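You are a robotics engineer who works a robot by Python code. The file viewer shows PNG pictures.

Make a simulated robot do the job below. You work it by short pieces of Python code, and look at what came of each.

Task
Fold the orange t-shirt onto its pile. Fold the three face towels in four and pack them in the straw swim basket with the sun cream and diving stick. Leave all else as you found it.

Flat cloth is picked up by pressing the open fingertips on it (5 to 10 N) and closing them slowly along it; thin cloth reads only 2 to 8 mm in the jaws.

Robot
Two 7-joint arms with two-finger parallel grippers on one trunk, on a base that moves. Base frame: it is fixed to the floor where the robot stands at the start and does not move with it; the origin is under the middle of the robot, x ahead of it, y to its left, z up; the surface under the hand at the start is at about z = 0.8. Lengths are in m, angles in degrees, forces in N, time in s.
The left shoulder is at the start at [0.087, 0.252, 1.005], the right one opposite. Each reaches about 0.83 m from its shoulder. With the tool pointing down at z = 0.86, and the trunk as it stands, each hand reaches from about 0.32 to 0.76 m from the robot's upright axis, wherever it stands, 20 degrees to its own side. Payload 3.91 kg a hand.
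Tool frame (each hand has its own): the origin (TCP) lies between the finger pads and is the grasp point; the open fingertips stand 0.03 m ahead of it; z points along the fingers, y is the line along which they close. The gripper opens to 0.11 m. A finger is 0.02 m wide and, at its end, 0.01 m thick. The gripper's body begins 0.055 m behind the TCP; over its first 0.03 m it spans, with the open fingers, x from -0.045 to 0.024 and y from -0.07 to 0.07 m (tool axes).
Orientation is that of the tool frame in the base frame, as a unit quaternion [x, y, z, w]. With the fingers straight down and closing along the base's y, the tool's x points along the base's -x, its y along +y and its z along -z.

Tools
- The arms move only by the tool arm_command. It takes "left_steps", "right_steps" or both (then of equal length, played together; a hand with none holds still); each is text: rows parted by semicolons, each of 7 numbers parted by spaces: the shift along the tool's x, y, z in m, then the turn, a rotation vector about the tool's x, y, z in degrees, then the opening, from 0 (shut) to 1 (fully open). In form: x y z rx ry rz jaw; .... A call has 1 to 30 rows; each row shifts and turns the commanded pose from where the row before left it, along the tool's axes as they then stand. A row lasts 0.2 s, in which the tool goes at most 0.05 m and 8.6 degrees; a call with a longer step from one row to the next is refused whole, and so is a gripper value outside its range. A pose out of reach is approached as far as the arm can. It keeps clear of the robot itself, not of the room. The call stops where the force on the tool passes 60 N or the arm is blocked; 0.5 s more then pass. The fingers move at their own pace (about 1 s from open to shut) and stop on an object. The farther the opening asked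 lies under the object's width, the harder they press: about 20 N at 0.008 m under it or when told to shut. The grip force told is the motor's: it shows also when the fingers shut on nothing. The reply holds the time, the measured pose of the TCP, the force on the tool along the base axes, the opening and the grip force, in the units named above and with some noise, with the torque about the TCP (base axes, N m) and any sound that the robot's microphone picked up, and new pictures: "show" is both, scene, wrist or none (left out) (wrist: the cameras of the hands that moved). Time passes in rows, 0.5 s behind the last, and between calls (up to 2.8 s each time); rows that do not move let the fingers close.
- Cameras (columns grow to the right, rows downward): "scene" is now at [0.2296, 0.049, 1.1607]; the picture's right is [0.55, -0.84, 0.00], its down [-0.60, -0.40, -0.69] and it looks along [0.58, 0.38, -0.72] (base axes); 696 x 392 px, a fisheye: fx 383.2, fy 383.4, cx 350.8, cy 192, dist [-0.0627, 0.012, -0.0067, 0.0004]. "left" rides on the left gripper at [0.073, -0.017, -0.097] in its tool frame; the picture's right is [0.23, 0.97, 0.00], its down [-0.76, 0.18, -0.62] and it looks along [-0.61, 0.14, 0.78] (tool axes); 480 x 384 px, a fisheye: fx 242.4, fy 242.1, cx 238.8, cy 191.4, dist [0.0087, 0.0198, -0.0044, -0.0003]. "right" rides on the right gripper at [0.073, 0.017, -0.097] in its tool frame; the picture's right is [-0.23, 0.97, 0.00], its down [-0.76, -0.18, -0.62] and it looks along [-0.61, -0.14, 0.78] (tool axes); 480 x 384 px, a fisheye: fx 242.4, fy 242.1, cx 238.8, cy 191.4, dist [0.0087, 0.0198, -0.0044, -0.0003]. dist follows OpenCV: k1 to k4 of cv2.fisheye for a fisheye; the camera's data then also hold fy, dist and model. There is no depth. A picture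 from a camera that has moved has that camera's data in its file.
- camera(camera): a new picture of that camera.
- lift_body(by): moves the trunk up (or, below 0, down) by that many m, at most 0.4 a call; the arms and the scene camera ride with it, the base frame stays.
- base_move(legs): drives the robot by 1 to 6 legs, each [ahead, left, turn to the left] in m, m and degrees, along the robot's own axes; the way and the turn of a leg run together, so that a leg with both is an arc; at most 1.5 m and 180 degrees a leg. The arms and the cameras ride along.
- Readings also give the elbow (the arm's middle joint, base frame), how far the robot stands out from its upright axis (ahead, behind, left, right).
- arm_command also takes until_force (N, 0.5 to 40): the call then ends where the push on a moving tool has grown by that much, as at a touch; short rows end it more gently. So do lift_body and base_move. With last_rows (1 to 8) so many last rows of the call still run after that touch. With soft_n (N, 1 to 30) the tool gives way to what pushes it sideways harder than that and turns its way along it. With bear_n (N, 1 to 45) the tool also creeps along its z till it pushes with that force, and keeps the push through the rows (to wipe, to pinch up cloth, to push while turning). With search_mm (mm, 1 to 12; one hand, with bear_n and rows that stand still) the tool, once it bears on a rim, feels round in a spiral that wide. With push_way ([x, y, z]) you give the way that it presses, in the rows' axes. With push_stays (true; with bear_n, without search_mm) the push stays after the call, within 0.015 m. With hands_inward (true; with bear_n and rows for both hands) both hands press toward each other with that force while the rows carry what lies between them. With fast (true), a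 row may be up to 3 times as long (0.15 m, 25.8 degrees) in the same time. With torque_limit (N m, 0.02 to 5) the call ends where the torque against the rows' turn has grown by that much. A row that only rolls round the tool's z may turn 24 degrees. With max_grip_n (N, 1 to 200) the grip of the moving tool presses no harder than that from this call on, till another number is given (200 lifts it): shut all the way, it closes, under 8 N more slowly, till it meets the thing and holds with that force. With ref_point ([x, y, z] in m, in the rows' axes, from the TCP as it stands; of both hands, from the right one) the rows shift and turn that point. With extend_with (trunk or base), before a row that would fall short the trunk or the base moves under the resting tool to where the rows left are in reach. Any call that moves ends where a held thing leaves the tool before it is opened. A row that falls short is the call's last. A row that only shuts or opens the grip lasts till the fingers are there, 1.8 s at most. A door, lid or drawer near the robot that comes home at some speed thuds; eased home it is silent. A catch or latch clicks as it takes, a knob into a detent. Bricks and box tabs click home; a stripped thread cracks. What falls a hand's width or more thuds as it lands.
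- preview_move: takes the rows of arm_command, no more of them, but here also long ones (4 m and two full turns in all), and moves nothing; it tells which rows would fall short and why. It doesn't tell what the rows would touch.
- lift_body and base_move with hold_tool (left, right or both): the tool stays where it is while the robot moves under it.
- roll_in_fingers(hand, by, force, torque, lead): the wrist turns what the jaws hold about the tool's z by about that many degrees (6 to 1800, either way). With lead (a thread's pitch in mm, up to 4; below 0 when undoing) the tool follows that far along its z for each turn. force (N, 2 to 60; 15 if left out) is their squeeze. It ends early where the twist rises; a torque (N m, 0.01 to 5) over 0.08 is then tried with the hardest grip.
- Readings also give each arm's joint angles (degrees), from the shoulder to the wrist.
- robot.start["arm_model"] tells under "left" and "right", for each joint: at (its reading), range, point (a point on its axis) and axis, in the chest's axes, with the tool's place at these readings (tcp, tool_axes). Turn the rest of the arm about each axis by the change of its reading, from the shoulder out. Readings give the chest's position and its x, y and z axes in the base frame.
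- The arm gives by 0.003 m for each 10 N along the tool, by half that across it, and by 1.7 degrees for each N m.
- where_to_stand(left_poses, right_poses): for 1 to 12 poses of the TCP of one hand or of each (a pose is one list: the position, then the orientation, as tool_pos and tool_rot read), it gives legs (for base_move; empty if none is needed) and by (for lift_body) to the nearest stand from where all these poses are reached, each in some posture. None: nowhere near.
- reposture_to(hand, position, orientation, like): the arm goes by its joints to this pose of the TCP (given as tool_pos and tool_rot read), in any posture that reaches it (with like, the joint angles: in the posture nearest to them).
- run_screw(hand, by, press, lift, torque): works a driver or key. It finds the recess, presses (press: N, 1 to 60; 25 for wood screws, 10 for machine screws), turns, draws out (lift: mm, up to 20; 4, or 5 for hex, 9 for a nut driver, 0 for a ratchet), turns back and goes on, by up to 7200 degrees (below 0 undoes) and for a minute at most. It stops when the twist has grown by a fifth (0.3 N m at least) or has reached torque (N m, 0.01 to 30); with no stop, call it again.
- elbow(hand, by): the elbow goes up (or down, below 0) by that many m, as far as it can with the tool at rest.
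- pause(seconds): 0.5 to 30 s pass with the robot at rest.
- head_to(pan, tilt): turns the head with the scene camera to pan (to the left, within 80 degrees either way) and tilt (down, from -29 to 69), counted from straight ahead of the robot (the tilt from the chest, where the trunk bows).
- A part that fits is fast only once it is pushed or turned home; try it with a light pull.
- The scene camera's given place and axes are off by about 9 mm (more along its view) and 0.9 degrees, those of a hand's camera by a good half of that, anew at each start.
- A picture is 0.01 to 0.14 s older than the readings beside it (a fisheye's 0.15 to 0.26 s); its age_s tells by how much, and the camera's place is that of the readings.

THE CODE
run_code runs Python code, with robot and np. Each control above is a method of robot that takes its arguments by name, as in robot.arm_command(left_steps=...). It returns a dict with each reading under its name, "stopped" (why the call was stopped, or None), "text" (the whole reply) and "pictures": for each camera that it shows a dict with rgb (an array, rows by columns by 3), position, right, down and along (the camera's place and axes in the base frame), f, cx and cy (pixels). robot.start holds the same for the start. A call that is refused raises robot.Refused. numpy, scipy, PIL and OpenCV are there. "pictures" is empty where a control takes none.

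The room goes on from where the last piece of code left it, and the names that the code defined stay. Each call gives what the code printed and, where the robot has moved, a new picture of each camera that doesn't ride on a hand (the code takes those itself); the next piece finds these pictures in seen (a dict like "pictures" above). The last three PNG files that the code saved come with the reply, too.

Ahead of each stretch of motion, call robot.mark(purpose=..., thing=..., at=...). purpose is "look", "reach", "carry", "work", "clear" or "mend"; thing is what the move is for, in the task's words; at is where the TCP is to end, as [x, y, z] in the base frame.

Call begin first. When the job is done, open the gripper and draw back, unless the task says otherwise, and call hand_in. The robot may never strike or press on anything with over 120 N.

Request:
begin()

```text
The code runs in /workdir/runs/start0.
time_s: 0.0
left_tool_pos: [0.3703, 0.4068, 1.0166]
left_tool_rot: [0.002, 1.0, -0.003, -0.003]
left_ft_force: [0.0, 0.0, 0.0]
left_ft_torque: [0.0, 0.0, 0.0]
left_finger_gap: 0.11
left_grip_force: 0.2
left_joint angles: [32.9, 108.4, 29.3, 117.9, 119.8, -103.3, 36.5]
left_elbow: [0.1181, 0.563, 1.122]
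right_tool_pos: [0.4611, 0.0214, 1.0083]
right_tool_rot: [0.0, 1.0, -0.003, -0.003]
right_ft_force: [0.0, 0.0, 0.0]
right_ft_torque: [0.0, 0.0, 0.0]
right_finger_gap: 0.11
right_grip_force: 0.1
right_joint angles: [150.3, 8.7, -86.9, 87.6, -65.3, 97.8, -98.8]
right_elbow: [0.3889, -0.2731, 1.1462]
trunk travel left (down, up): [-0.264, 0.25]
robot x, y, heading: [-0.0007, 0.0019, -0.3]
stands out: [0.5, 0.32, 0.64, 0.33]
chest position: [0.0705, 0.0001, 1.0162]
chest axes: [[0.8142, 0.0, -0.5805], [0.0, 1.0, 0.0], [0.5805, 0.0, 0.8142]]
head pan, tilt: [33.4, 46.2]
at 0 s; pictures: scene
```

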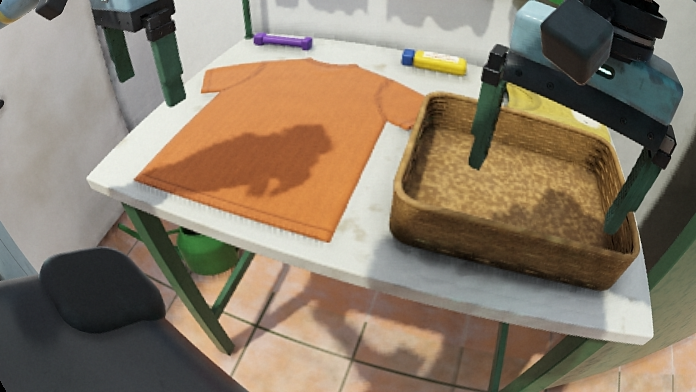

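```python
import numpy as np, cv2
from PIL import Image
print(robot.start.keys())
print(robot.start['text'])
def save(p,name,scale=2):
    im=Image.fromarray(p['rgb'])
    im=im.resize((im.width*scale,im.height*scale),Image.LANCZOS); im.save(name)
for c in ['scene','left','right']:
    r=robot.camera(camera=c)
    p=r['pictures'][c]
    print(c,{k:v for k,v in p.items() if k!='rgb'})
    save(p,f'{c}0.png')
    globals()['p0_'+c]=p
print(robot.start['arm_model'])
```

```text
dict_keys(['stopped', 'text', 'time_s', 'left_tool_pos', 'left_tool_rot', 'left_ft_force', 'left_ft_torque', 'left_finger_gap', 'left_grip_force', 'left_joint angles', 'left_elbow', 'right_tool_pos', 'right_tool_rot', 'right_ft_force', 'right_ft_torque', 'right_finger_gap', 'right_grip_force', 'right_joint angles', 'right_elbow', 'trunk travel left (down, up)', 'robot x, y, heading', 'stands out', 'chest position', 'chest axes', 'head pan, tilt', 'pictures', 'arm_model'])
time_s: 0.0
left_tool_pos: [0.3703, 0.4068, 1.0166]
left_tool_rot: [0.002, 1.0, -0.003, -0.003]
left_ft_force: [0.0, 0.0, 0.0]
left_ft_torque: [0.0, 0.0, 0.0]
left_finger_gap: 0.11
left_grip_force: 0.2
left_joint angles: [32.9, 108.4, 29.3, 117.9, 119.8, -103.3, 36.5]
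left_elbow: [0.1181, 0.563, 1.122]
right_tool_pos: [0.4611, 0.0214, 1.0083]
right_tool_rot: [0.0, 1.0, -0.003, -0.003]
right_ft_force: [0.0, 0.0, 0.0]
right_ft_torque: [0.0, 0.0, 0.0]
right_finger_gap: 0.11
right_grip_force: 0.1
right_joint angles: [150.3, 8.7, -86.9, 87.6, -65.3, 97.8, -98.8]
right_elbow: [0.3889, -0.2731, 1.1462]
trunk travel left (down, up): [-0.264, 0.25]
robot x, y, heading: [-0.0007, 0.0019, -0.3]
stands out: [0.5, 0.32, 0.64, 0.33]
chest position: [0.0705, 0.0001, 1.0162]
chest axes: [[0.8142, 0.0, -0.5805], [0.0, 1.0, 0.0], [0.5805, 0.0, 0.8142]]
head pan, tilt: [33.4, 46.2]
scene {'position': array([0.2296, 0.049 , 1.1607]), 'right': array([ 0.5498, -0.8353,  0.    ]), 'down': array([-0.6027, -0.3967, -0.6924]), 'along': array([ 0.5783,  0.3807, -0.7215]), 'f': 383.2, 'cx': 350.8, 'cy': 192.0, 'fy': 383.4, 'dist': array([-0.0627,  0.012 , -0.0067,  0.0004]), 'model': 'fisheye', 'age_s': 0.224}
left {'position': array([0.2985, 0.3906, 1.1139]), 'right': array([-0.2231,  0.9748, -0.0064]), 'down': array([0.766 , 0.1795, 0.6173]), 'along': array([ 0.6029,  0.1328, -0.7868]), 'f': 242.4, 'cx': 238.8, 'cy': 191.4, 'fy': 242.1, 'dist': array([ 0.0087,  0.0198, -0.0044, -0.0003]), 'model': 'fisheye', 'age_s': 0.251}
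right {'position': array([0.3889, 0.0389, 1.1058]), 'right': array([ 0.2275,  0.9737, -0.0081]), 'down': array([ 0.7652, -0.1736,  0.62  ]), 'along': array([ 0.6023, -0.1473, -0.7845]), 'f': 242.4, 'cx': 238.8, 'cy': 191.4, 'fy': 242.1, 'dist': array([ 0.0087,  0.0198, -0.0044, -0.0003]), 'model': 'fisheye', 'age_s': 0.186}
{'left': {'at': [32.92, 108.36, 29.31, 117.87, 119.81, -103.26, 36.46], 'range': [[-66.0, 170.0], [-23.0, 147.0], [-147.0, 147.0], [2.0, 144.0], [-164.0, 164.0], [-115.0, 115.0], [-172.0, 172.0]], 'point': [[0.02, 0.182, 0.0], [0.02, 0.252, 0.0], [0.0029, 0.3468, 0.0264], [-0.0226, 0.5632, 0.1139], [0.0291, 0.5292, 0.1959], [0.1344, 0.4081, 0.3297], [0.1661, 0.4078, 0.2847]], 'axis': [[0.0, -1.0, 0.0], [0.8394, 0.0, 0.5435], [0.1712, -0.9491, -0.2643], [0.8607, 0.2746, -0.4287], [-0.5039, 0.5799, -0.6401], [-0.491, -0.802, -0.3401], [-0.5761, 0.0061, 0.8174]], 'slides': [False, False, False, False, False, False, False], 'tcp': [0.2439, 0.4069, 0.1744], 'tool_axes': [[-0.8174, 0.0037, -0.5761], [0.0065, 1.0, -0.0029], [0.5761, -0.0061, -0.8174]]}, 'right': {'at': [150.34, 8.7, -86.89, 87.6, -65.3, 97.82, -98.79], 'range': [[-66.0, 170.0], [-23.0, 147.0], [-147.0, 147.0], [2.0, 144.0], [-164.0, 164.0], [-115.0, 115.0], [-172.0, 172.0]], 'point': [[0.02, -0.182, 0.0], [0.02, -0.252, 0.0], [0.0688, -0.2671, 0.0858], [0.1836, -0.2727, 0.2906], [0.203, -0.1822, 0.3352], [0.2131, 0.0225, 0.3757], [0.2447, 0.0222, 0.3308]], 'axis': [[0.0, -1.0, 0.0], [0.869, 0.0, -0.4949], [0.4892, -0.1513, 0.859], [-0.8717, -0.0535, 0.4871], [0.0482, 0.9798, 0.1939], [-0.8073, 0.1525, -0.5701], [0.5761, -0.0054, -0.8173]], 'slides': [False, False, False, False, False, False, False], 'tcp': [0.3225, 0.0215, 0.2204], 'tool_axes': [[-0.8174, -0.0003, -0.5761], [0.0029, 1.0, -0.0046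], [0.5761, -0.0054, -0.8173]]}}
at 0 s; pictures: scene0.png, left0.png, right0.png
```

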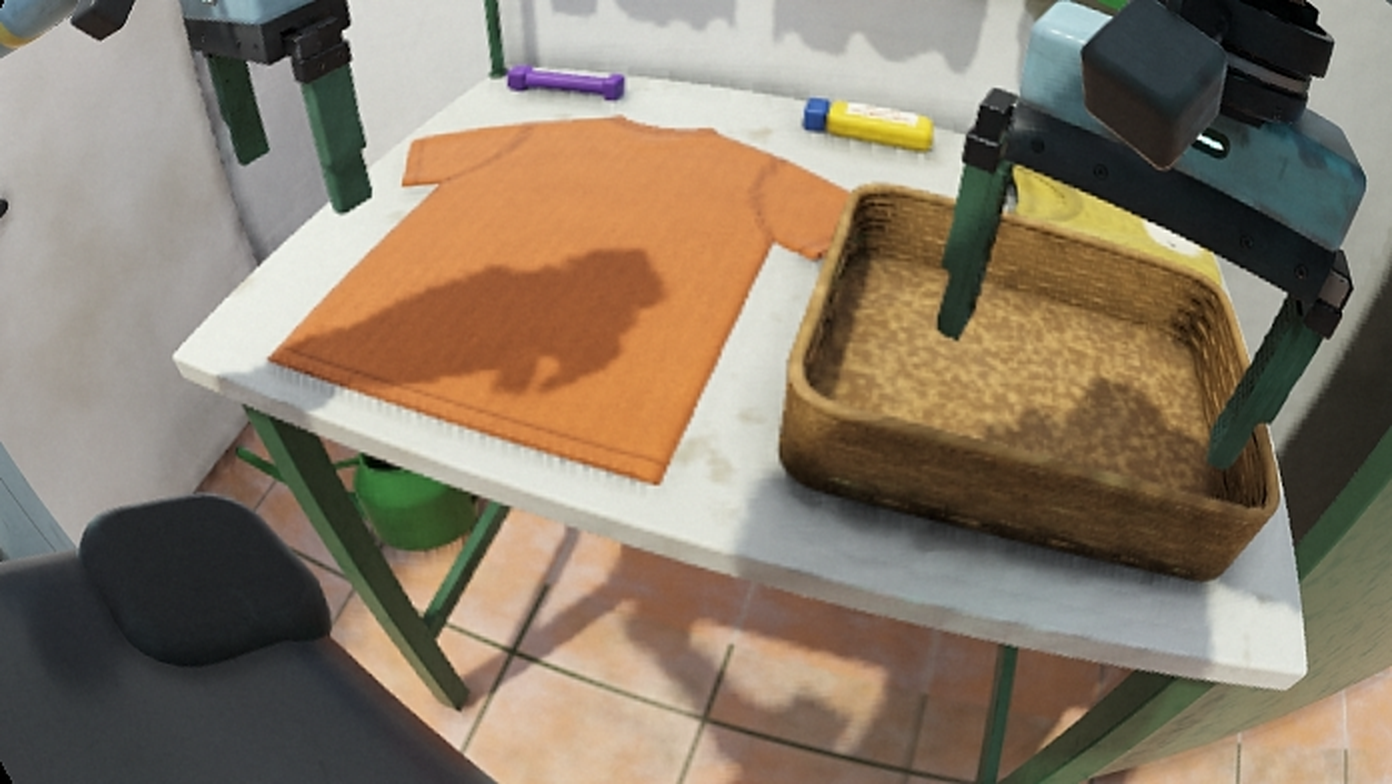

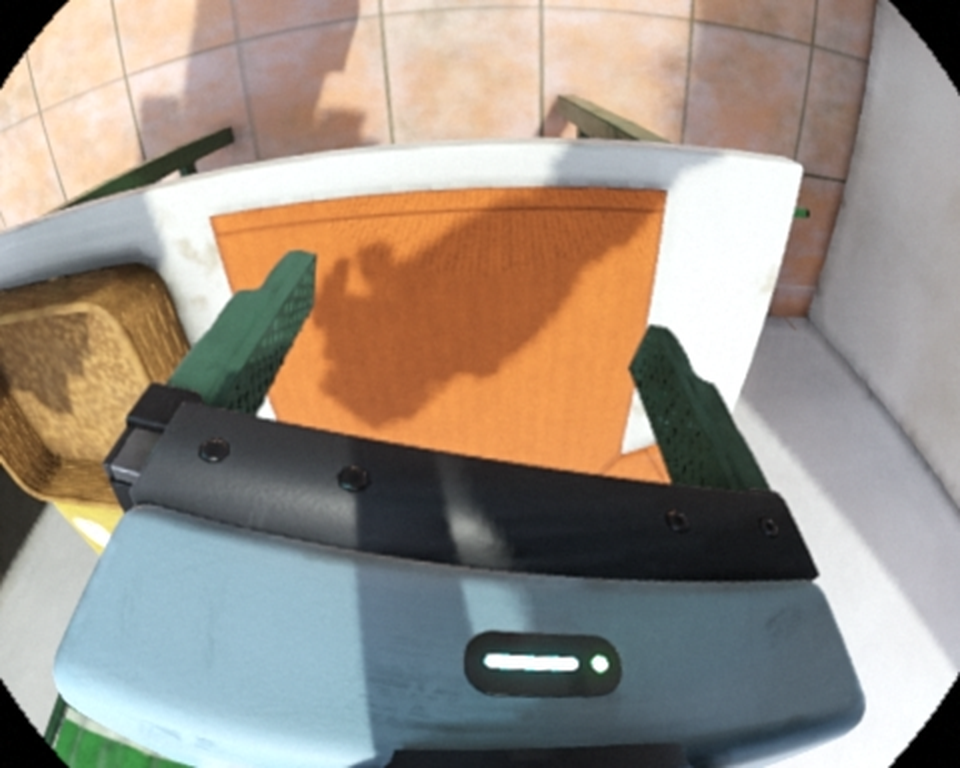

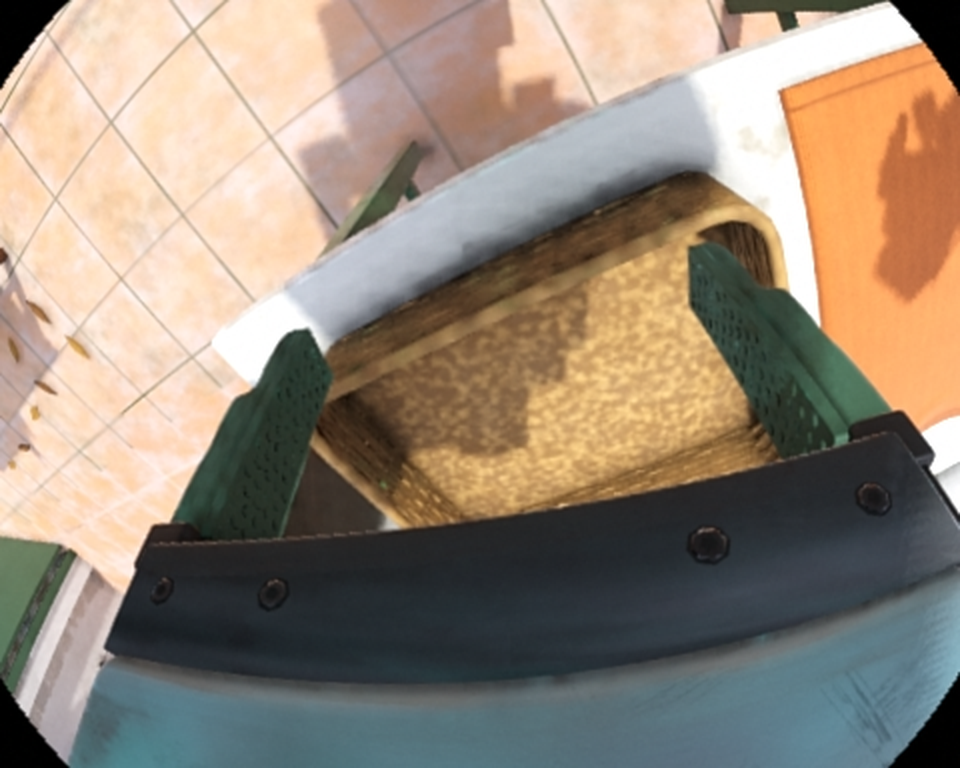

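```python
robot.mark(purpose="look", thing="face towels and the t-shirt pile", at=[0.3703,0.4068,1.0166])
r=robot.head_to(pan=15,tilt=10)
p1=r['pictures']['scene']; save(p1,'s1.png'); print(r['text']); print({k:v for k,v in p1.items() if k!='rgb'})
```

```text
time_s: 1.4
left_tool_pos: [0.3703, 0.4068, 1.0166]
left_tool_rot: [0.002, 1.0, -0.003, -0.003]
left_ft_force: [0.0, 0.3, 0.1]
left_ft_torque: [-0.04, 0.0, 0.0]
left_finger_gap: 0.11
left_grip_force: 0.0
left_joint angles: [32.9, 108.4, 29.3, 117.9, 119.8, -103.3, 36.5]
left_elbow: [0.1181, 0.563, 1.122]
right_tool_pos: [0.4611, 0.0215, 1.0083]
right_tool_rot: [0.0, 1.0, -0.003, -0.003]
right_ft_force: [0.0, 0.1, 0.1]
right_ft_torque: [-0.01, 0.0, 0.0]
right_finger_gap: 0.11
right_grip_force: 0.1
right_joint angles: [150.3, 8.7, -86.9, 87.6, -65.3, 97.8, -98.8]
right_elbow: [0.3889, -0.2731, 1.1462]
trunk travel left (down, up): [-0.264, 0.25]
robot x, y, heading: [-0.0007, 0.0019, -0.3]
stands out: [0.5, 0.32, 0.64, 0.33]
chest position: [0.0705, 0.0001, 1.0162]
chest axes: [[0.8142, 0.0, -0.5805], [0.0, 1.0, 0.0], [0.5805, 0.0, 0.8142]]
head pan, tilt: [15.0, 10.1]
{'position': array([0.257 , 0.0273, 1.2242]), 'right': array([ 0.259 , -0.9659,  0.    ]), 'down': array([-0.1686, -0.0452, -0.9846]), 'along': array([ 0.951 ,  0.255 , -0.1746]), 'f': 383.2, 'cx': 350.8, 'cy': 192.0, 'fy': 383.4, 'dist': array([-0.0627,  0.012 , -0.0067,  0.0004]), 'model': 'fisheye', 'age_s': 0.205}
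at 1 s; pictures: scene, s1.png
```

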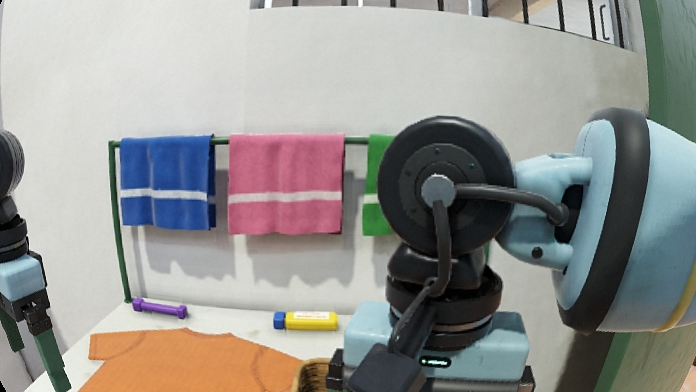

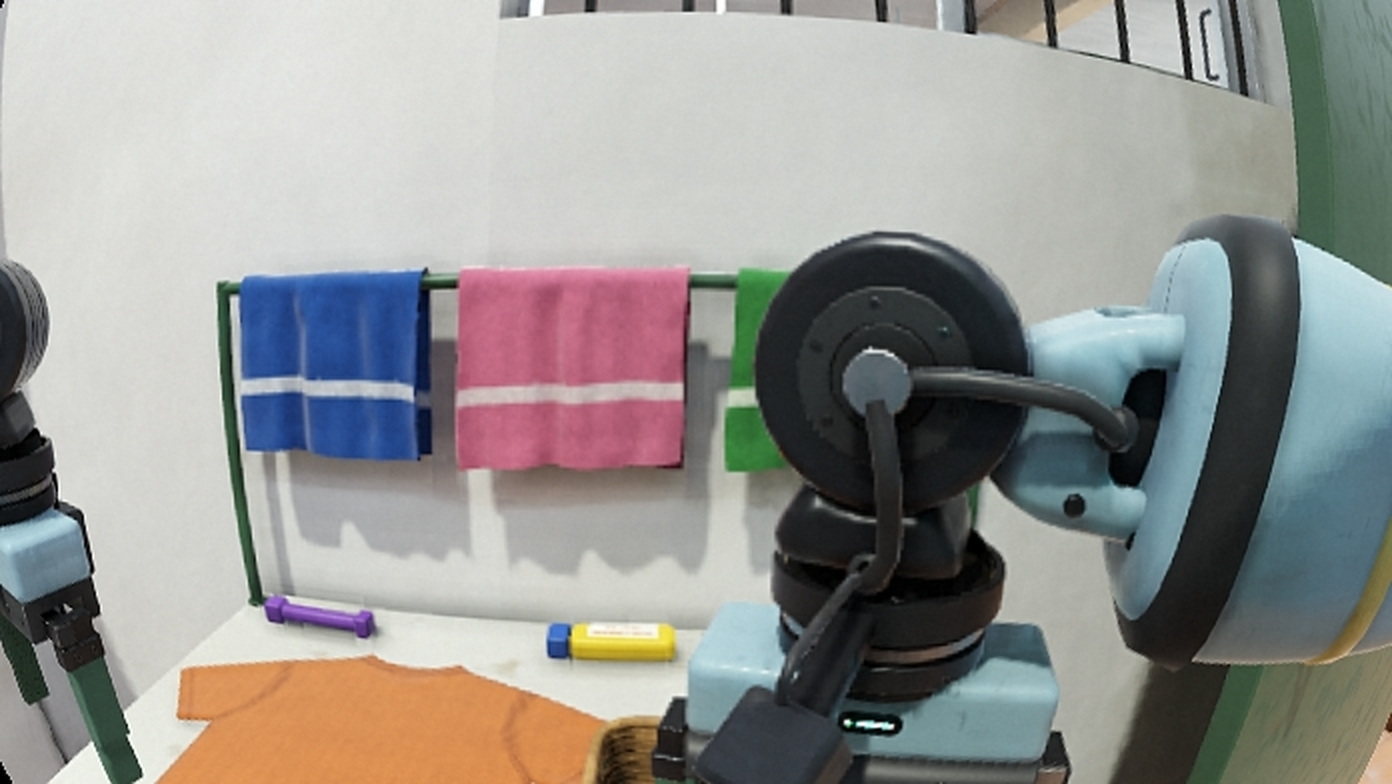

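```python
from scipy.spatial.transform import Rotation as Rot
def ray(p,u,v):
    K=np.array([[p['f'],0,p['cx']],[0,p.get('fy',p['f']),p['cy']],[0,0,1.]])
    xd=(u-p['cx'])/p['f']; yd=(v-p['cy'])/p.get('fy',p['f'])
    td=np.hypot(xd,yd); th=td; k=p['dist']
    for _ in range(30):
        f=th*(1+k[0]*th**2+k[1]*th**4+k[2]*th**6+k[3]*th**8)-td
        df=1+3*k[0]*th**2+5*k[1]*th**4+7*k[2]*th**6+9*k[3]*th**8
        th-=f/df
    s=np.sin(th)/td if td>1e-9 else 1
    d=xd*s*np.array(p['right'])+yd*s*np.array(p['down'])+np.cos(th)*np.array(p['along'])
    return d/np.linalg.norm(d)
def onz(p,u,v,z):
    d=ray(p,u,v); o=np.array(p['position']); return o+d*(z-o[2])/d[2]
def onx(p,u,v,x):
    d=ray(p,u,v); o=np.array(p['position']); return o+d*(x-o[0])/d[0]
def proj(p,P):
    P=np.asarray(P,float); d=P-np.array(p['position'])
    x=d@np.array(p['right']); y=d@np.array(p['down']); z=d@np.array(p['along'])
    r=np.hypot(x,y); th=np.arctan2(r,z); k=p['dist']
    td=th*(1+k[0]*th**2+k[1]*th**4+k[2]*th**6+k[3]*th**8)
    s=td/np.maximum(r,1e-9)
    return np.stack([p['cx']+p['f']*x*s, p['cy']+p.get('fy',p['f'])*y*s],-1)
def tri(obs):
    A=np.zeros((3,3)); b=np.zeros(3)
    for p,u,v in obs:
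        d=ray(p,u,v); M=np.eye(3)-np.outer(d,d); A+=M; b+=M@np.array(p['position'])
    X=np.linalg.solve(A,b)
    res=[np.linalg.norm(np.cross(ray(p,u,v),X-np.array(p['position']))) for p,u,v in obs]
    return X,np.round(res,4)
def ortho(p,z,x0,x1,y0,y1,res=0.001,name=None,grid=0.05):
    # top view: up = +x, left = +y
    xs=np.arange(x1,x0,-res); ys=np.arange(y1,y0,-res)
    X,Y=np.meshgrid(xs,ys,indexing='ij')
    P=np.stack([X,Y,np.full_like(X,z)],-1)
    uv=proj(p,P).astype(np.float32)
    im=cv2.remap(p['rgb'],uv[...,0],uv[...,1],cv2.INTER_CUBIC)
    im=np.ascontiguousarray(im)
    if grid:
        ov=im.copy()
        for x in np.arange(np.ceil(x0/grid)*grid,x1,grid):
            r=int(round((x1-x)/res)); cv2.line(ov,(0,r),(im.shape[1],r),(0,255,255),1); cv2.putText(im,f'{x:.2f}',(2,r-2),0,0.4,(0,0,255),1);cv2.putText(ov,f'{x:.2f}',(2,r-2),0,0.4,(0,0,255),1)
        for y in np.arange(np.ceil(y0/grid)*grid,y1,grid):
            c=int(round((y1-y)/res)); cv2.line(ov,(c,0),(c,im.shape[0]),(0,255,255),1); cv2.putText(im,f'{y:.2f}',(c+2,12),0,0.4,(0,0,255),1);cv2.putText(ov,f'{y:.2f}',(c+2,12),0,0.4,(0,0,255),1)
        im=cv2.addWeighted(im,0.65,ov,0.35,0)
    if name: Image.fromarray(im).save(name)
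    return im
np.set_printoptions(precision=4,suppress=True)
# shirt hem corners
print('hemR',tri([(p0_scene,659/2,483/2),(p0_left,210/2,217/2),(p0_right,780/2,91/2)]))
print('hemL',tri([(p0_scene,268/2,358/2),(p0_left,667/2,191/2)]))
print('tableL',tri([(p0_scene,174/2,355/2),(p0_left,802/2,165/2)]))
print('tableR',tri([(p0_scene,1305/2,672/2),(p0_right,213/2,342/2)]))
print('postfoot',tri([(p0_scene,497/2,74/2),(p1,256/2,601/2)]))
ortho(p0_scene,0.80,0.25,1.05,-0.3,0.85,0.001,'o0.png')
ortho(p1,0.80,0.25,1.05,-0.3,0.85,0.001,'o1.png')
```

```text
hemR (array([0.4326, 0.2195, 0.8053]), array([0.0063, 0.0022, 0.0049]))
hemL (array([0.3504, 0.5278, 0.8074]), array([0.0032, 0.0032]))
tableL (array([0.2951, 0.6156, 0.8122]), array([0.0028, 0.0028]))
tableR (array([ 0.544 , -0.2449,  0.7707]), array([0.0036, 0.0036]))
postfoot (array([0.874 , 0.8147, 0.777 ]), array([0.0086, 0.0086]))
at 1 s; pictures: o0.png, o1.png
```

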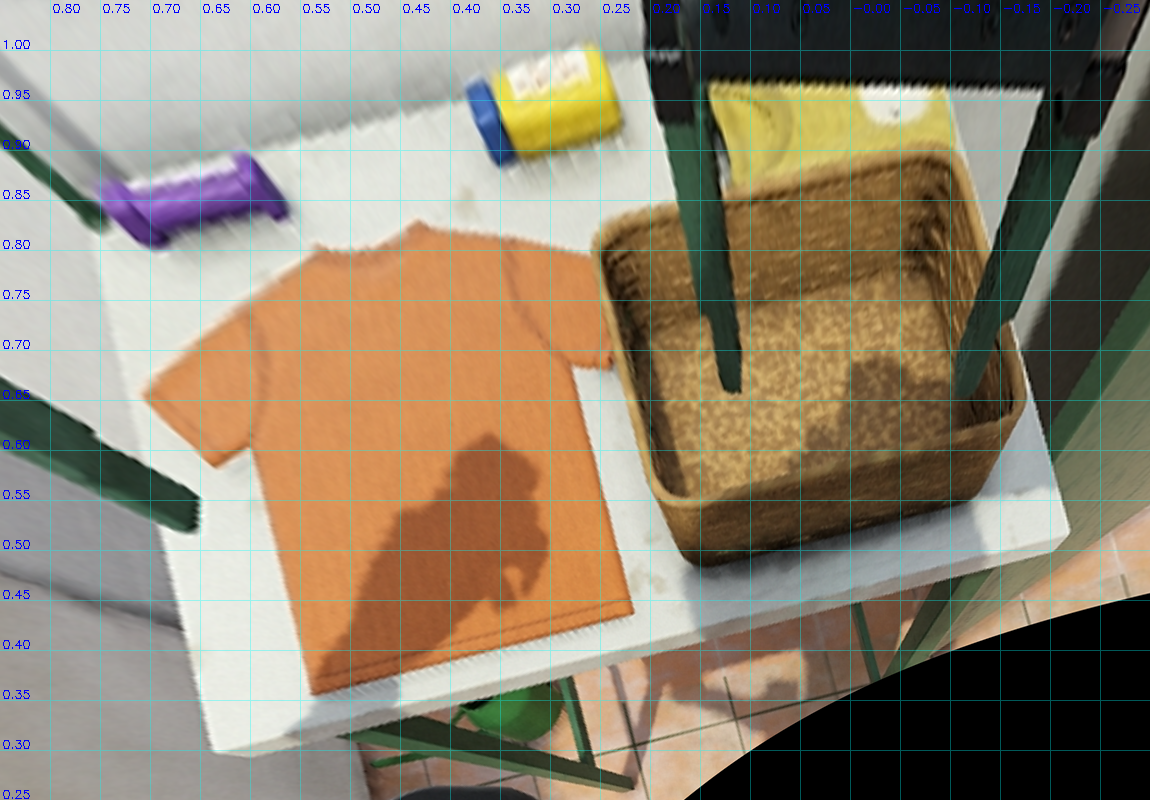

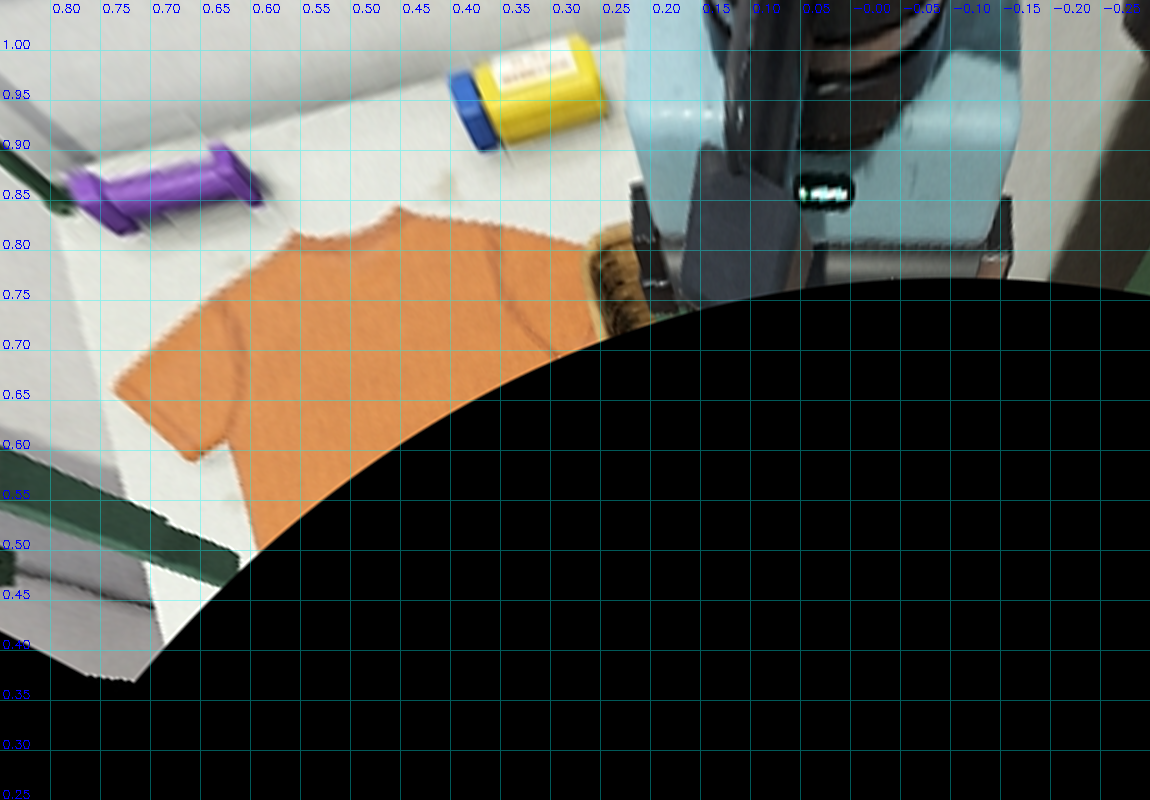

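```python
TH=np.radians(14.6)
U=np.array([np.cos(TH),np.sin(TH),0]); V=np.array([-np.sin(TH),np.cos(TH),0]); Z=np.array([0,0,1.])
def T(P): P=np.asarray(P); return np.array([P@U,P@V,P[2]])
def B(q): return q[0]*U+q[1]*V+q[2]*Z
def onu(p,u,v,uu):
    d=ray(p,u,v); o=np.array(p['position']); return o+d*(uu-o@U)/(d@U)
print('legL',T(onz(p0_scene,460/2,705/2,0)),T(onz(p0_left,565/2,100/2,0)))
print('legR',T(onz(p0_left,230/2,132/2,0)),T(onz(p0_right,418/2,145/2,0)))
print('wall corner',T(onz(p0_left,810/2,320/2,0)),T(onz(p0_left,845/2,180/2,0)))
for n,(a,b) in dict(tL=(174,355),tR=(1305,672),post=(497,74),hemL=(268,358),hemR=(659,483),armL=(440,184),armR=(773,241),slL1=(403,184),slL2=(411,141),slR1=(817,259),nkL=(620,117),nkR=(712,129)).items():
    print(n,T(onz(p0_scene,a/2,b/2,0.80)))
for n,(a,b) in dict(post=(256,601),top=(222,284),b1=(241,274),b2=(427,269),b3=(246,451),b4=(420,460),p1=(460,269),p2=(690,268),p3=(457,469),p4=(682,466),g1=(738,269),g3=(726,470)).items():
    print(n,T(onu(p1,a/2,b/2,1.0)))
def orthoT(p,z,u0=0.35,u1=1.1,v0=-0.45,v1=0.65,res=0.001,name=None,grid=0.05):
    q=dict(p)
    for k in ['position','right','down','along']: q[k]=T(p[k])
    return ortho(q,z,u0,u1,v0,v1,res,name,grid)
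orthoT(p0_scene,0.80,name='o0.png');
```

```text
legL [0.4776 0.4873 0.    ] [0.4805 0.4835 0.    ]
legR [ 0.4889 -0.2955  0.    ] [ 0.4952 -0.2782  0.    ]
wall corner [1.0403 1.2993 0.    ] [0.5944 1.2735 0.    ]
tL [0.4501 0.5377 0.8   ]
tR [ 0.4459 -0.3423  0.8   ]
post [0.9925 0.5197 0.8   ]
hemL [0.4801 0.4303 0.8   ]
hemR [0.4784 0.0986 0.8   ]
armL [0.7345 0.4262 0.8   ]
armR [0.7331 0.0977 0.8   ]
slL1 [0.7265 0.468  0.8   ]
slL2 [0.8086 0.52   0.8   ]
slR1 [0.7215 0.0584 0.8   ]
nkL [0.9073 0.3097 0.8   ]
nkR [0.9085 0.2071 0.8   ]
post [1.     0.5362 0.8101]
top [1.     0.524  1.2094]
b1 [1.     0.4932 1.2191]
b2 [1.     0.2482 1.2114]
b3 [1.     0.5075 1.0108]
b4 [1.     0.2684 1.0092]
p1 [1.     0.2113 1.2099]
p2 [ 1.     -0.0218  1.2063]
p3 [1.     0.2258 1.0006]
p4 [ 1.     -0.0132  1.008 ]
g1 [ 1.     -0.0683  1.2055]
g3 [ 1.     -0.0577  1.0039]
at 1 s; pictures: o0.png
```

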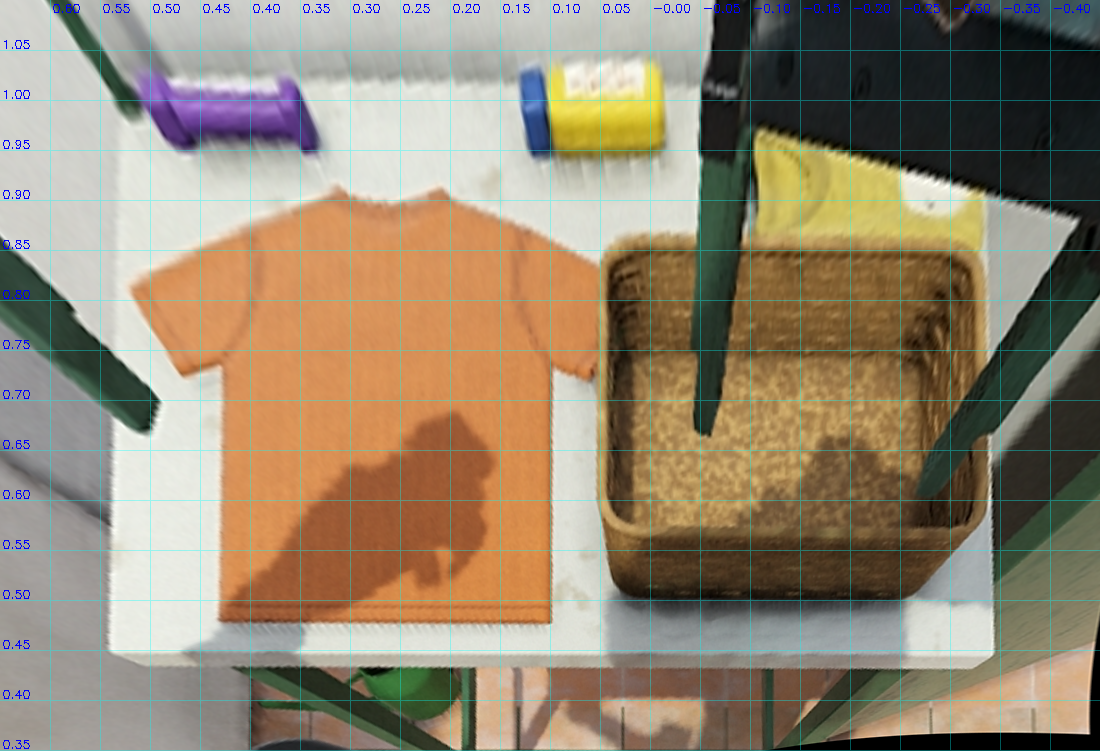

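```python
ims=[orthoT(p,0.0,u0=-0.1,u1=1.1,v0=-0.7,v1=0.9,res=0.003,grid=0.2) for p in (p0_scene,p0_left,p0_right)]
Image.fromarray(np.hstack(ims)).save('floor.png')
robot.mark(purpose="look", thing="floor before the table", at=[0.3703,0.4068,1.0166])
r=robot.head_to(pan=0,tilt=62)
p2=r['pictures']['scene']; save(p2,'s2.png')
```

```text
at 3 s; pictures: scene, floor.png, s2.png
```

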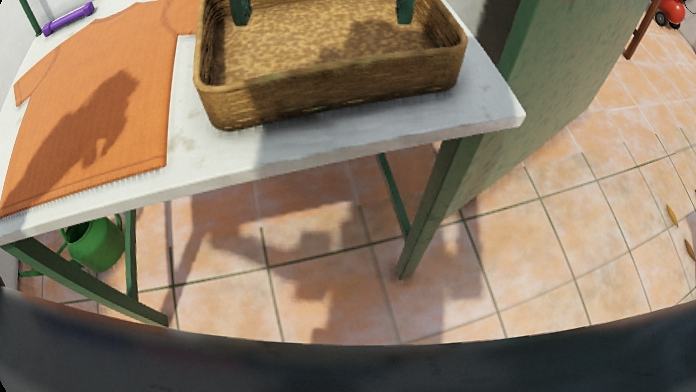

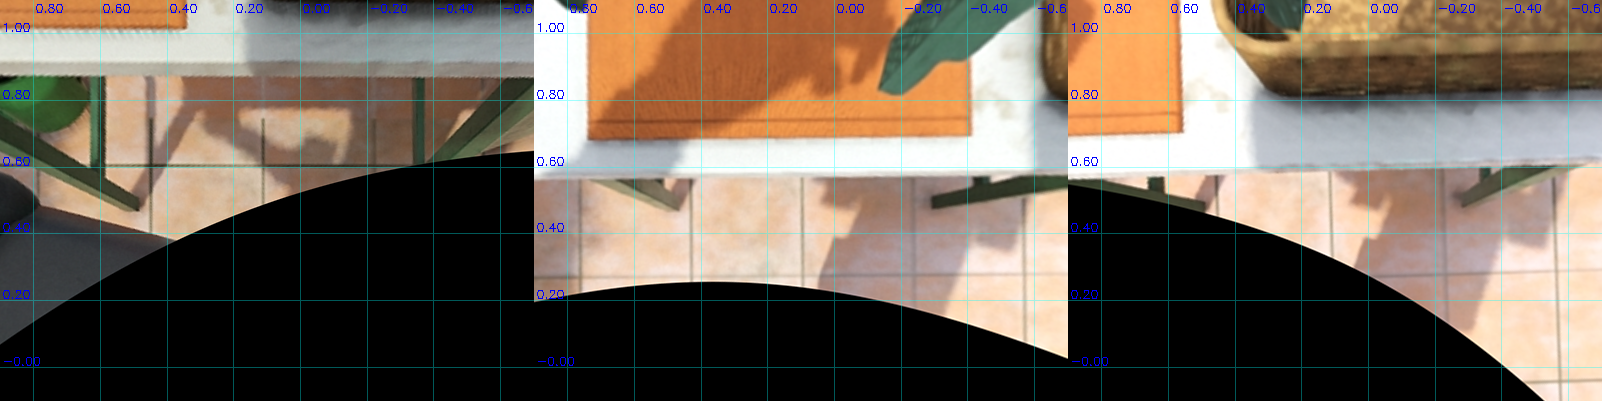

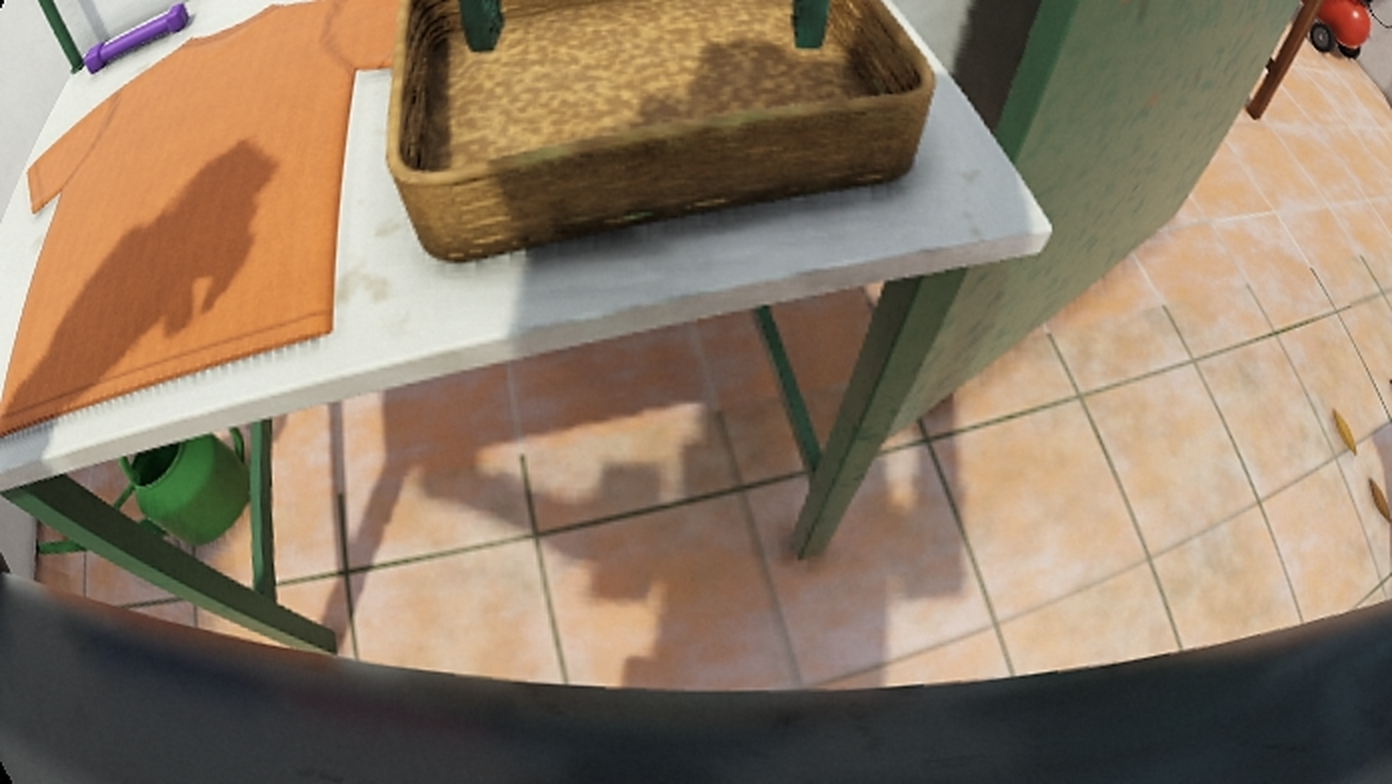

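```python
print('cab floor',T(onz(p2,1175/2,213/2,0)),T(onz(p2,900/2,432/2,0)),T(onz(p2,1030/2,330/2,0)))
c0=T(onz(p2,900/2,432/2,0))
print('cab edge',T(onu(p2,1078/2,0,c0[0])),T(onu(p2,1015/2,160/2,c0[0])),T(onu(p1,1320/2,0,c0[0])),T(onu(p1,1325/2,200/2,c0[0])),T(onu(p1,1283/2,0,c0[0])))
print('leg',T(onz(p2,805/2,558/2,0)),T(onz(p2,335/2,652/2,0)))
# basket
print('basket front bottom',T(onz(p2,455/2,262/2,0.8)),T(onz(p2,880/2,185/2,0.8)))
for z in (0.87,0.88,0.89,0.9):
    print(z,'rim front',T(onz(p2,650/2,140/2,z)),T(onz(p0_scene,1000/2,448/2,z)),T(onz(p0_right,520/2,305/2,z)),' left',T(onz(p2,395/2,80/2,z)),T(onz(p0_scene,815/2,290/2,z)),T(onz(p0_right,780/2,265/2,z)),T(onz(p0_left,120/2,385/2,z)))
AM=robot.start['arm_model']
def fk_chest(h,q):
    m=AM[h]; R=np.eye(3); t=np.zeros(3); pts=[]; axs=[]
    for i in range(7):
        a=np.array(m['axis'][i]); a/=np.linalg.norm(a); p=np.array(m['point'][i])
        pts.append(R@p+t); axs.append(R@a)
        Ri=Rot.from_rotvec(a*np.radians(q[i]-m['at'][i])).as_matrix()
        t=R@(p-Ri@p)+t; R=R@Ri
    return R@np.array(m['tcp'])+t, R@np.array(m['tool_axes']).T, np.array(pts),np.array(axs)
def chest(r): return np.array(r['chest position']),np.array(r['chest axes']).T
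cp,cR=chest(r)
for h in ('left','right'):
    P,R,pts,axs=fk_chest(h,r[h+'_joint angles']); print(h,cR@P+cp,(cR@R).round(3),(pts@cR.T+cp).round(3))
```

```text
cab floor [ 0.9681 -1.4236  0.    ] [ 0.6328 -0.5078  0.    ] [ 0.7599 -0.8417  0.    ]
cab edge [ 0.6328 -0.4808  0.8482] [ 0.6328 -0.4804  0.6489] [ 0.6328 -0.4813  1.4388] [ 0.6328 -0.458   1.2844] [ 0.6328 -0.433   1.4241]
leg [ 0.4708 -0.287   0.    ] [0.4789 0.4873 0.    ]
basket front bottom [0.5058 0.016  0.8   ] [ 0.499  -0.2432  0.8   ]
0.87 rim front [ 0.4975 -0.1026  0.87  ] [ 0.5049 -0.0817  0.87  ] [ 0.5122 -0.1023  0.87  ]  left [0.6034 0.0338 0.87  ] [0.5955 0.0396 0.87  ] [0.5537 0.0504 0.87  ] [0.5738 0.0145 0.87  ]
0.88 rim front [ 0.4871 -0.1009  0.88  ] [ 0.4956 -0.0792  0.88  ] [ 0.5069 -0.1005  0.88  ]  left [0.589  0.0305 0.88  ] [0.5831 0.0378 0.88  ] [0.5466 0.0457 0.88  ] [0.5661 0.0263 0.88  ]
0.89 rim front [ 0.4767 -0.0992  0.89  ] [ 0.4863 -0.0768  0.89  ] [ 0.5015 -0.0988  0.89  ]  left [0.5747 0.0271 0.89  ] [0.5706 0.0361 0.89  ] [0.5395 0.041  0.89  ] [0.5585 0.0381 0.89  ]
0.9 rim front [ 0.4663 -0.0974  0.9   ] [ 0.477  -0.0743  0.9   ] [ 0.4962 -0.097   0.9   ]  left [0.5603 0.0237 0.9   ] [0.5582 0.0344 0.9   ] [0.5324 0.0363 0.9   ] [0.5508 0.0499 0.9   ]
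left [0.3702 0.407  1.0165] [[-1.     0.003 -0.007]
 [ 0.003  1.    -0.005]
 [ 0.007 -0.005 -1.   ]] [[0.087 0.182 1.005]
 [0.087 0.252 1.005]
 [0.088 0.347 1.036]
 [0.118 0.563 1.122]
 [0.208 0.529 1.159]
 [0.371 0.408 1.207]
 [0.371 0.408 1.151]]
right [0.4611 0.0216 1.0081] [[-1.    -0.    -0.006]
 [-0.     1.    -0.005]
 [ 0.006 -0.005 -1.   ]] [[ 0.087 -0.182  1.005]
 [ 0.087 -0.252  1.005]
 [ 0.176 -0.267  1.046]
 [ 0.389 -0.273  1.146]
 [ 0.43  -0.182  1.171]
 [ 0.462  0.023  1.198]
 [ 0.462  0.022  1.143]]
at 3 s; pictures: none, as the robot has not moved
```

```python
S={'r':r}
def upd(r): S['r']=r; return r
def brief(r,hs=('left','right')):
    print('t',r['time_s'],'stopped',r['stopped'],'base',T([*r['robot x, y, heading'][:2],0])[:2],r['robot x, y, heading'][2],'chest',r['chest position'])
    for h in hs:
        print(' ',h,'T',T(r[h+'_tool_pos']),'F',r[h+'_ft_force'],'gap',r[h+'_finger_gap'],'gf',r[h+'_grip_force'],'q',r[h+'_joint angles'],'elb',T(r[h+'_elbow']).round(2))
def leg_to(u,v,hd=14.6):
    x,y,h=S['r']['robot x, y, heading']; P=B([u,v,0])[:2]-np.array([x,y]); h=np.radians(h)
    d=np.array([[np.cos(h),np.sin(h)],[-np.sin(h),np.cos(h)]])@P; th=np.radians(hd)-h
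    M=np.eye(2) if abs(th)<1e-4 else np.array([[np.sin(th),-(1-np.cos(th))],[1-np.cos(th),np.sin(th)]])/th
    a=np.linalg.solve(M,d); return [float(a[0]),float(a[1]),float(np.degrees(th))]
robot.mark(purpose="reach", thing="orange t-shirt", at=[0.31,0.77,1.017])
r=upd(robot.base_move(legs=[leg_to(0.12,0.26)])); brief(r); print(r['text'])
robot.mark(purpose="look", thing="t-shirt pile", at=[0.31,0.77,1.017])
r=upd(robot.head_to(pan=-30,tilt=35)); p3=r['pictures']['scene']; save(p3,'s3.png')
```

```text
t 6.3 stopped None base [0.1199 0.2581] 15.0 chest [0.1186, 0.3003, 1.0163]
  left T [0.488  0.6694 1.0165] F [0.2, 0.0, 0.1] gap 0.11 gf 0.1 q [32.9, 108.4, 29.3, 117.9, 119.8, -103.3, 36.5] elb [0.24 0.82 1.12]
  right T [0.5808 0.2843 1.0083] F [-0.2, -0.1, -0.1] gap 0.11 gf 0.1 q [150.3, 8.7, -86.9, 87.6, -65.3, 97.8, -98.8] elb [ 0.51 -0.01  1.15]
time_s: 6.3
left_tool_pos: [0.3035, 0.7708, 1.0165]
left_tool_rot: [-0.128, 0.992, -0.004, -0.002]
left_ft_force: [0.2, 0.0, 0.1]
left_ft_torque: [0.0, 0.03, 0.0]
left_finger_gap: 0.11
left_grip_force: 0.1
left_joint angles: [32.9, 108.4, 29.3, 117.9, 119.8, -103.3, 36.5]
left_elbow: [0.0198, 0.857, 1.1223]
right_tool_pos: [0.4904, 0.4215, 1.0083]
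right_tool_rot: [-0.13, 0.992, -0.003, -0.002]
right_ft_force: [-0.2, -0.1, -0.1]
right_ft_torque: [0.02, -0.03, 0.01]
right_finger_gap: 0.11
right_grip_force: 0.1
right_joint angles: [150.3, 8.7, -86.9, 87.6, -65.3, 97.8, -98.8]
right_elbow: [0.4962, 0.1181, 1.1461]
trunk travel left (down, up): [-0.264, 0.25]
robot x, y, heading: [0.051, 0.28, 15.0]
stands out: [0.5, 0.32, 0.64, 0.33]
chest position: [0.1186, 0.3003, 1.0163]
chest axes: [[0.7869, 0.2091, -0.5806], [-0.2569, 0.9664, -0.0002], [0.5611, 0.1493, 0.8142]]
head pan, tilt: [0.0, 62.0]
at 8 s; pictures: scene, s3.png
```

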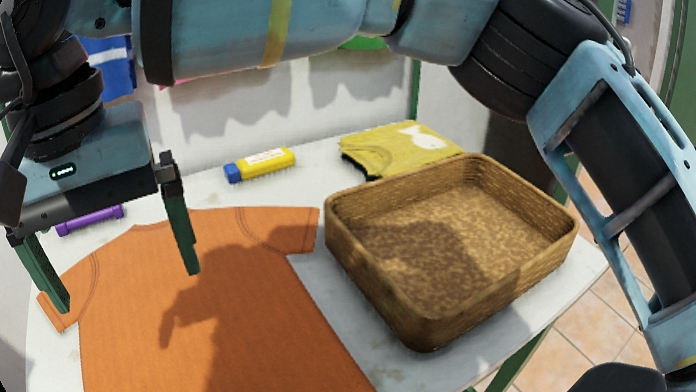

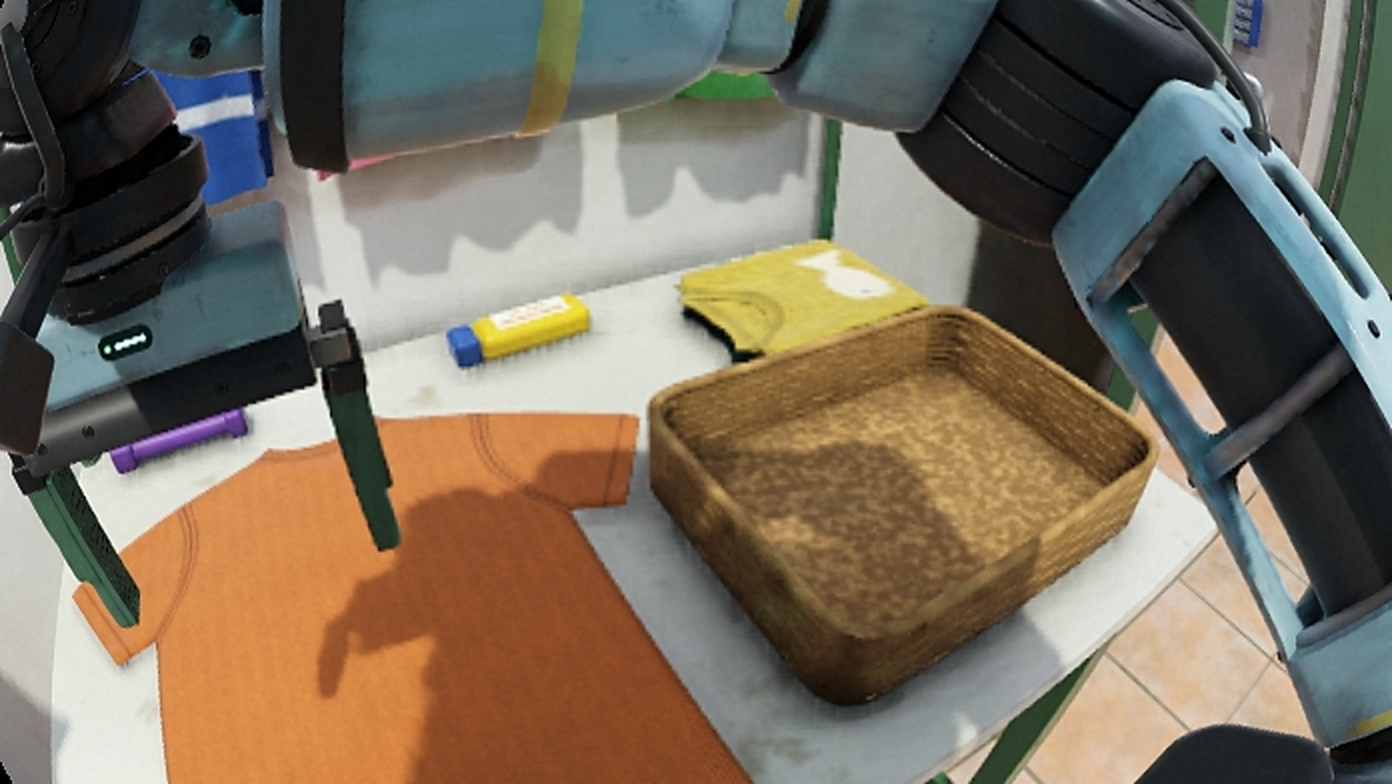

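```python
def crop(p,x0,y0,x1,y1,s,name):
    im=Image.fromarray(p['rgb']).crop((x0,y0,x1,y1)); im.resize((im.width*s,im.height*s),Image.BICUBIC).save(name)
crop(p3,310,90,510,210,6,'c.png')
orthoT(p3,0.80,name='o0.png')
for z in (0.81,0.82,0.83,0.84):
    print(z,[T(onz(p3,a/2,b/2,z))[:2].round(3) for a,b in [(681,275),(828,239),(928,303),(738,352),(681,300)]])
print('bottom',[T(onz(p3,a/2,b/2,0.8))[:2].round(3) for a,b in [(684,314),(735,362)]])
print('slR',[T(onz(p3,a/2,b/2,0.8))[:2].round(3) for a,b in [(638,416),(627,503),(572,511),(268,450),(74,596),(122,665)]])
pl=robot.camera(camera='left')['pictures']['left']; pr=robot.camera(camera='right')['pictures']['right']
Image.fromarray(np.hstack([pl['rgb'],pr['rgb']])).resize((1440,576),Image.LANCZOS).save('w.png')
```

```text
0.81 [array([ 1.005, -0.131]), array([ 1.005, -0.33 ]), array([ 0.829, -0.326]), array([ 0.845, -0.103]), array([ 0.956, -0.104])]
0.82 [array([ 0.987, -0.122]), array([ 0.988, -0.315]), array([ 0.816, -0.312]), array([ 0.832, -0.094]), array([ 0.94 , -0.096])]
0.83 [array([ 0.97 , -0.112]), array([ 0.97, -0.3 ]), array([ 0.804, -0.297]), array([ 0.819, -0.086]), array([ 0.924, -0.087])]
0.84 [array([ 0.952, -0.103]), array([ 0.953, -0.286]), array([ 0.791, -0.282]), array([ 0.806, -0.077]), array([ 0.907, -0.079])]
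bottom [array([ 0.945, -0.102]), array([ 0.846, -0.1  ])]
slR [array([0.817, 0.011]), array([0.729, 0.063]), array([0.74 , 0.101]), array([0.931, 0.322]), array([0.823, 0.53 ]), array([0.733, 0.471])]
at 8 s; pictures: c.png, o0.png, w.png
```

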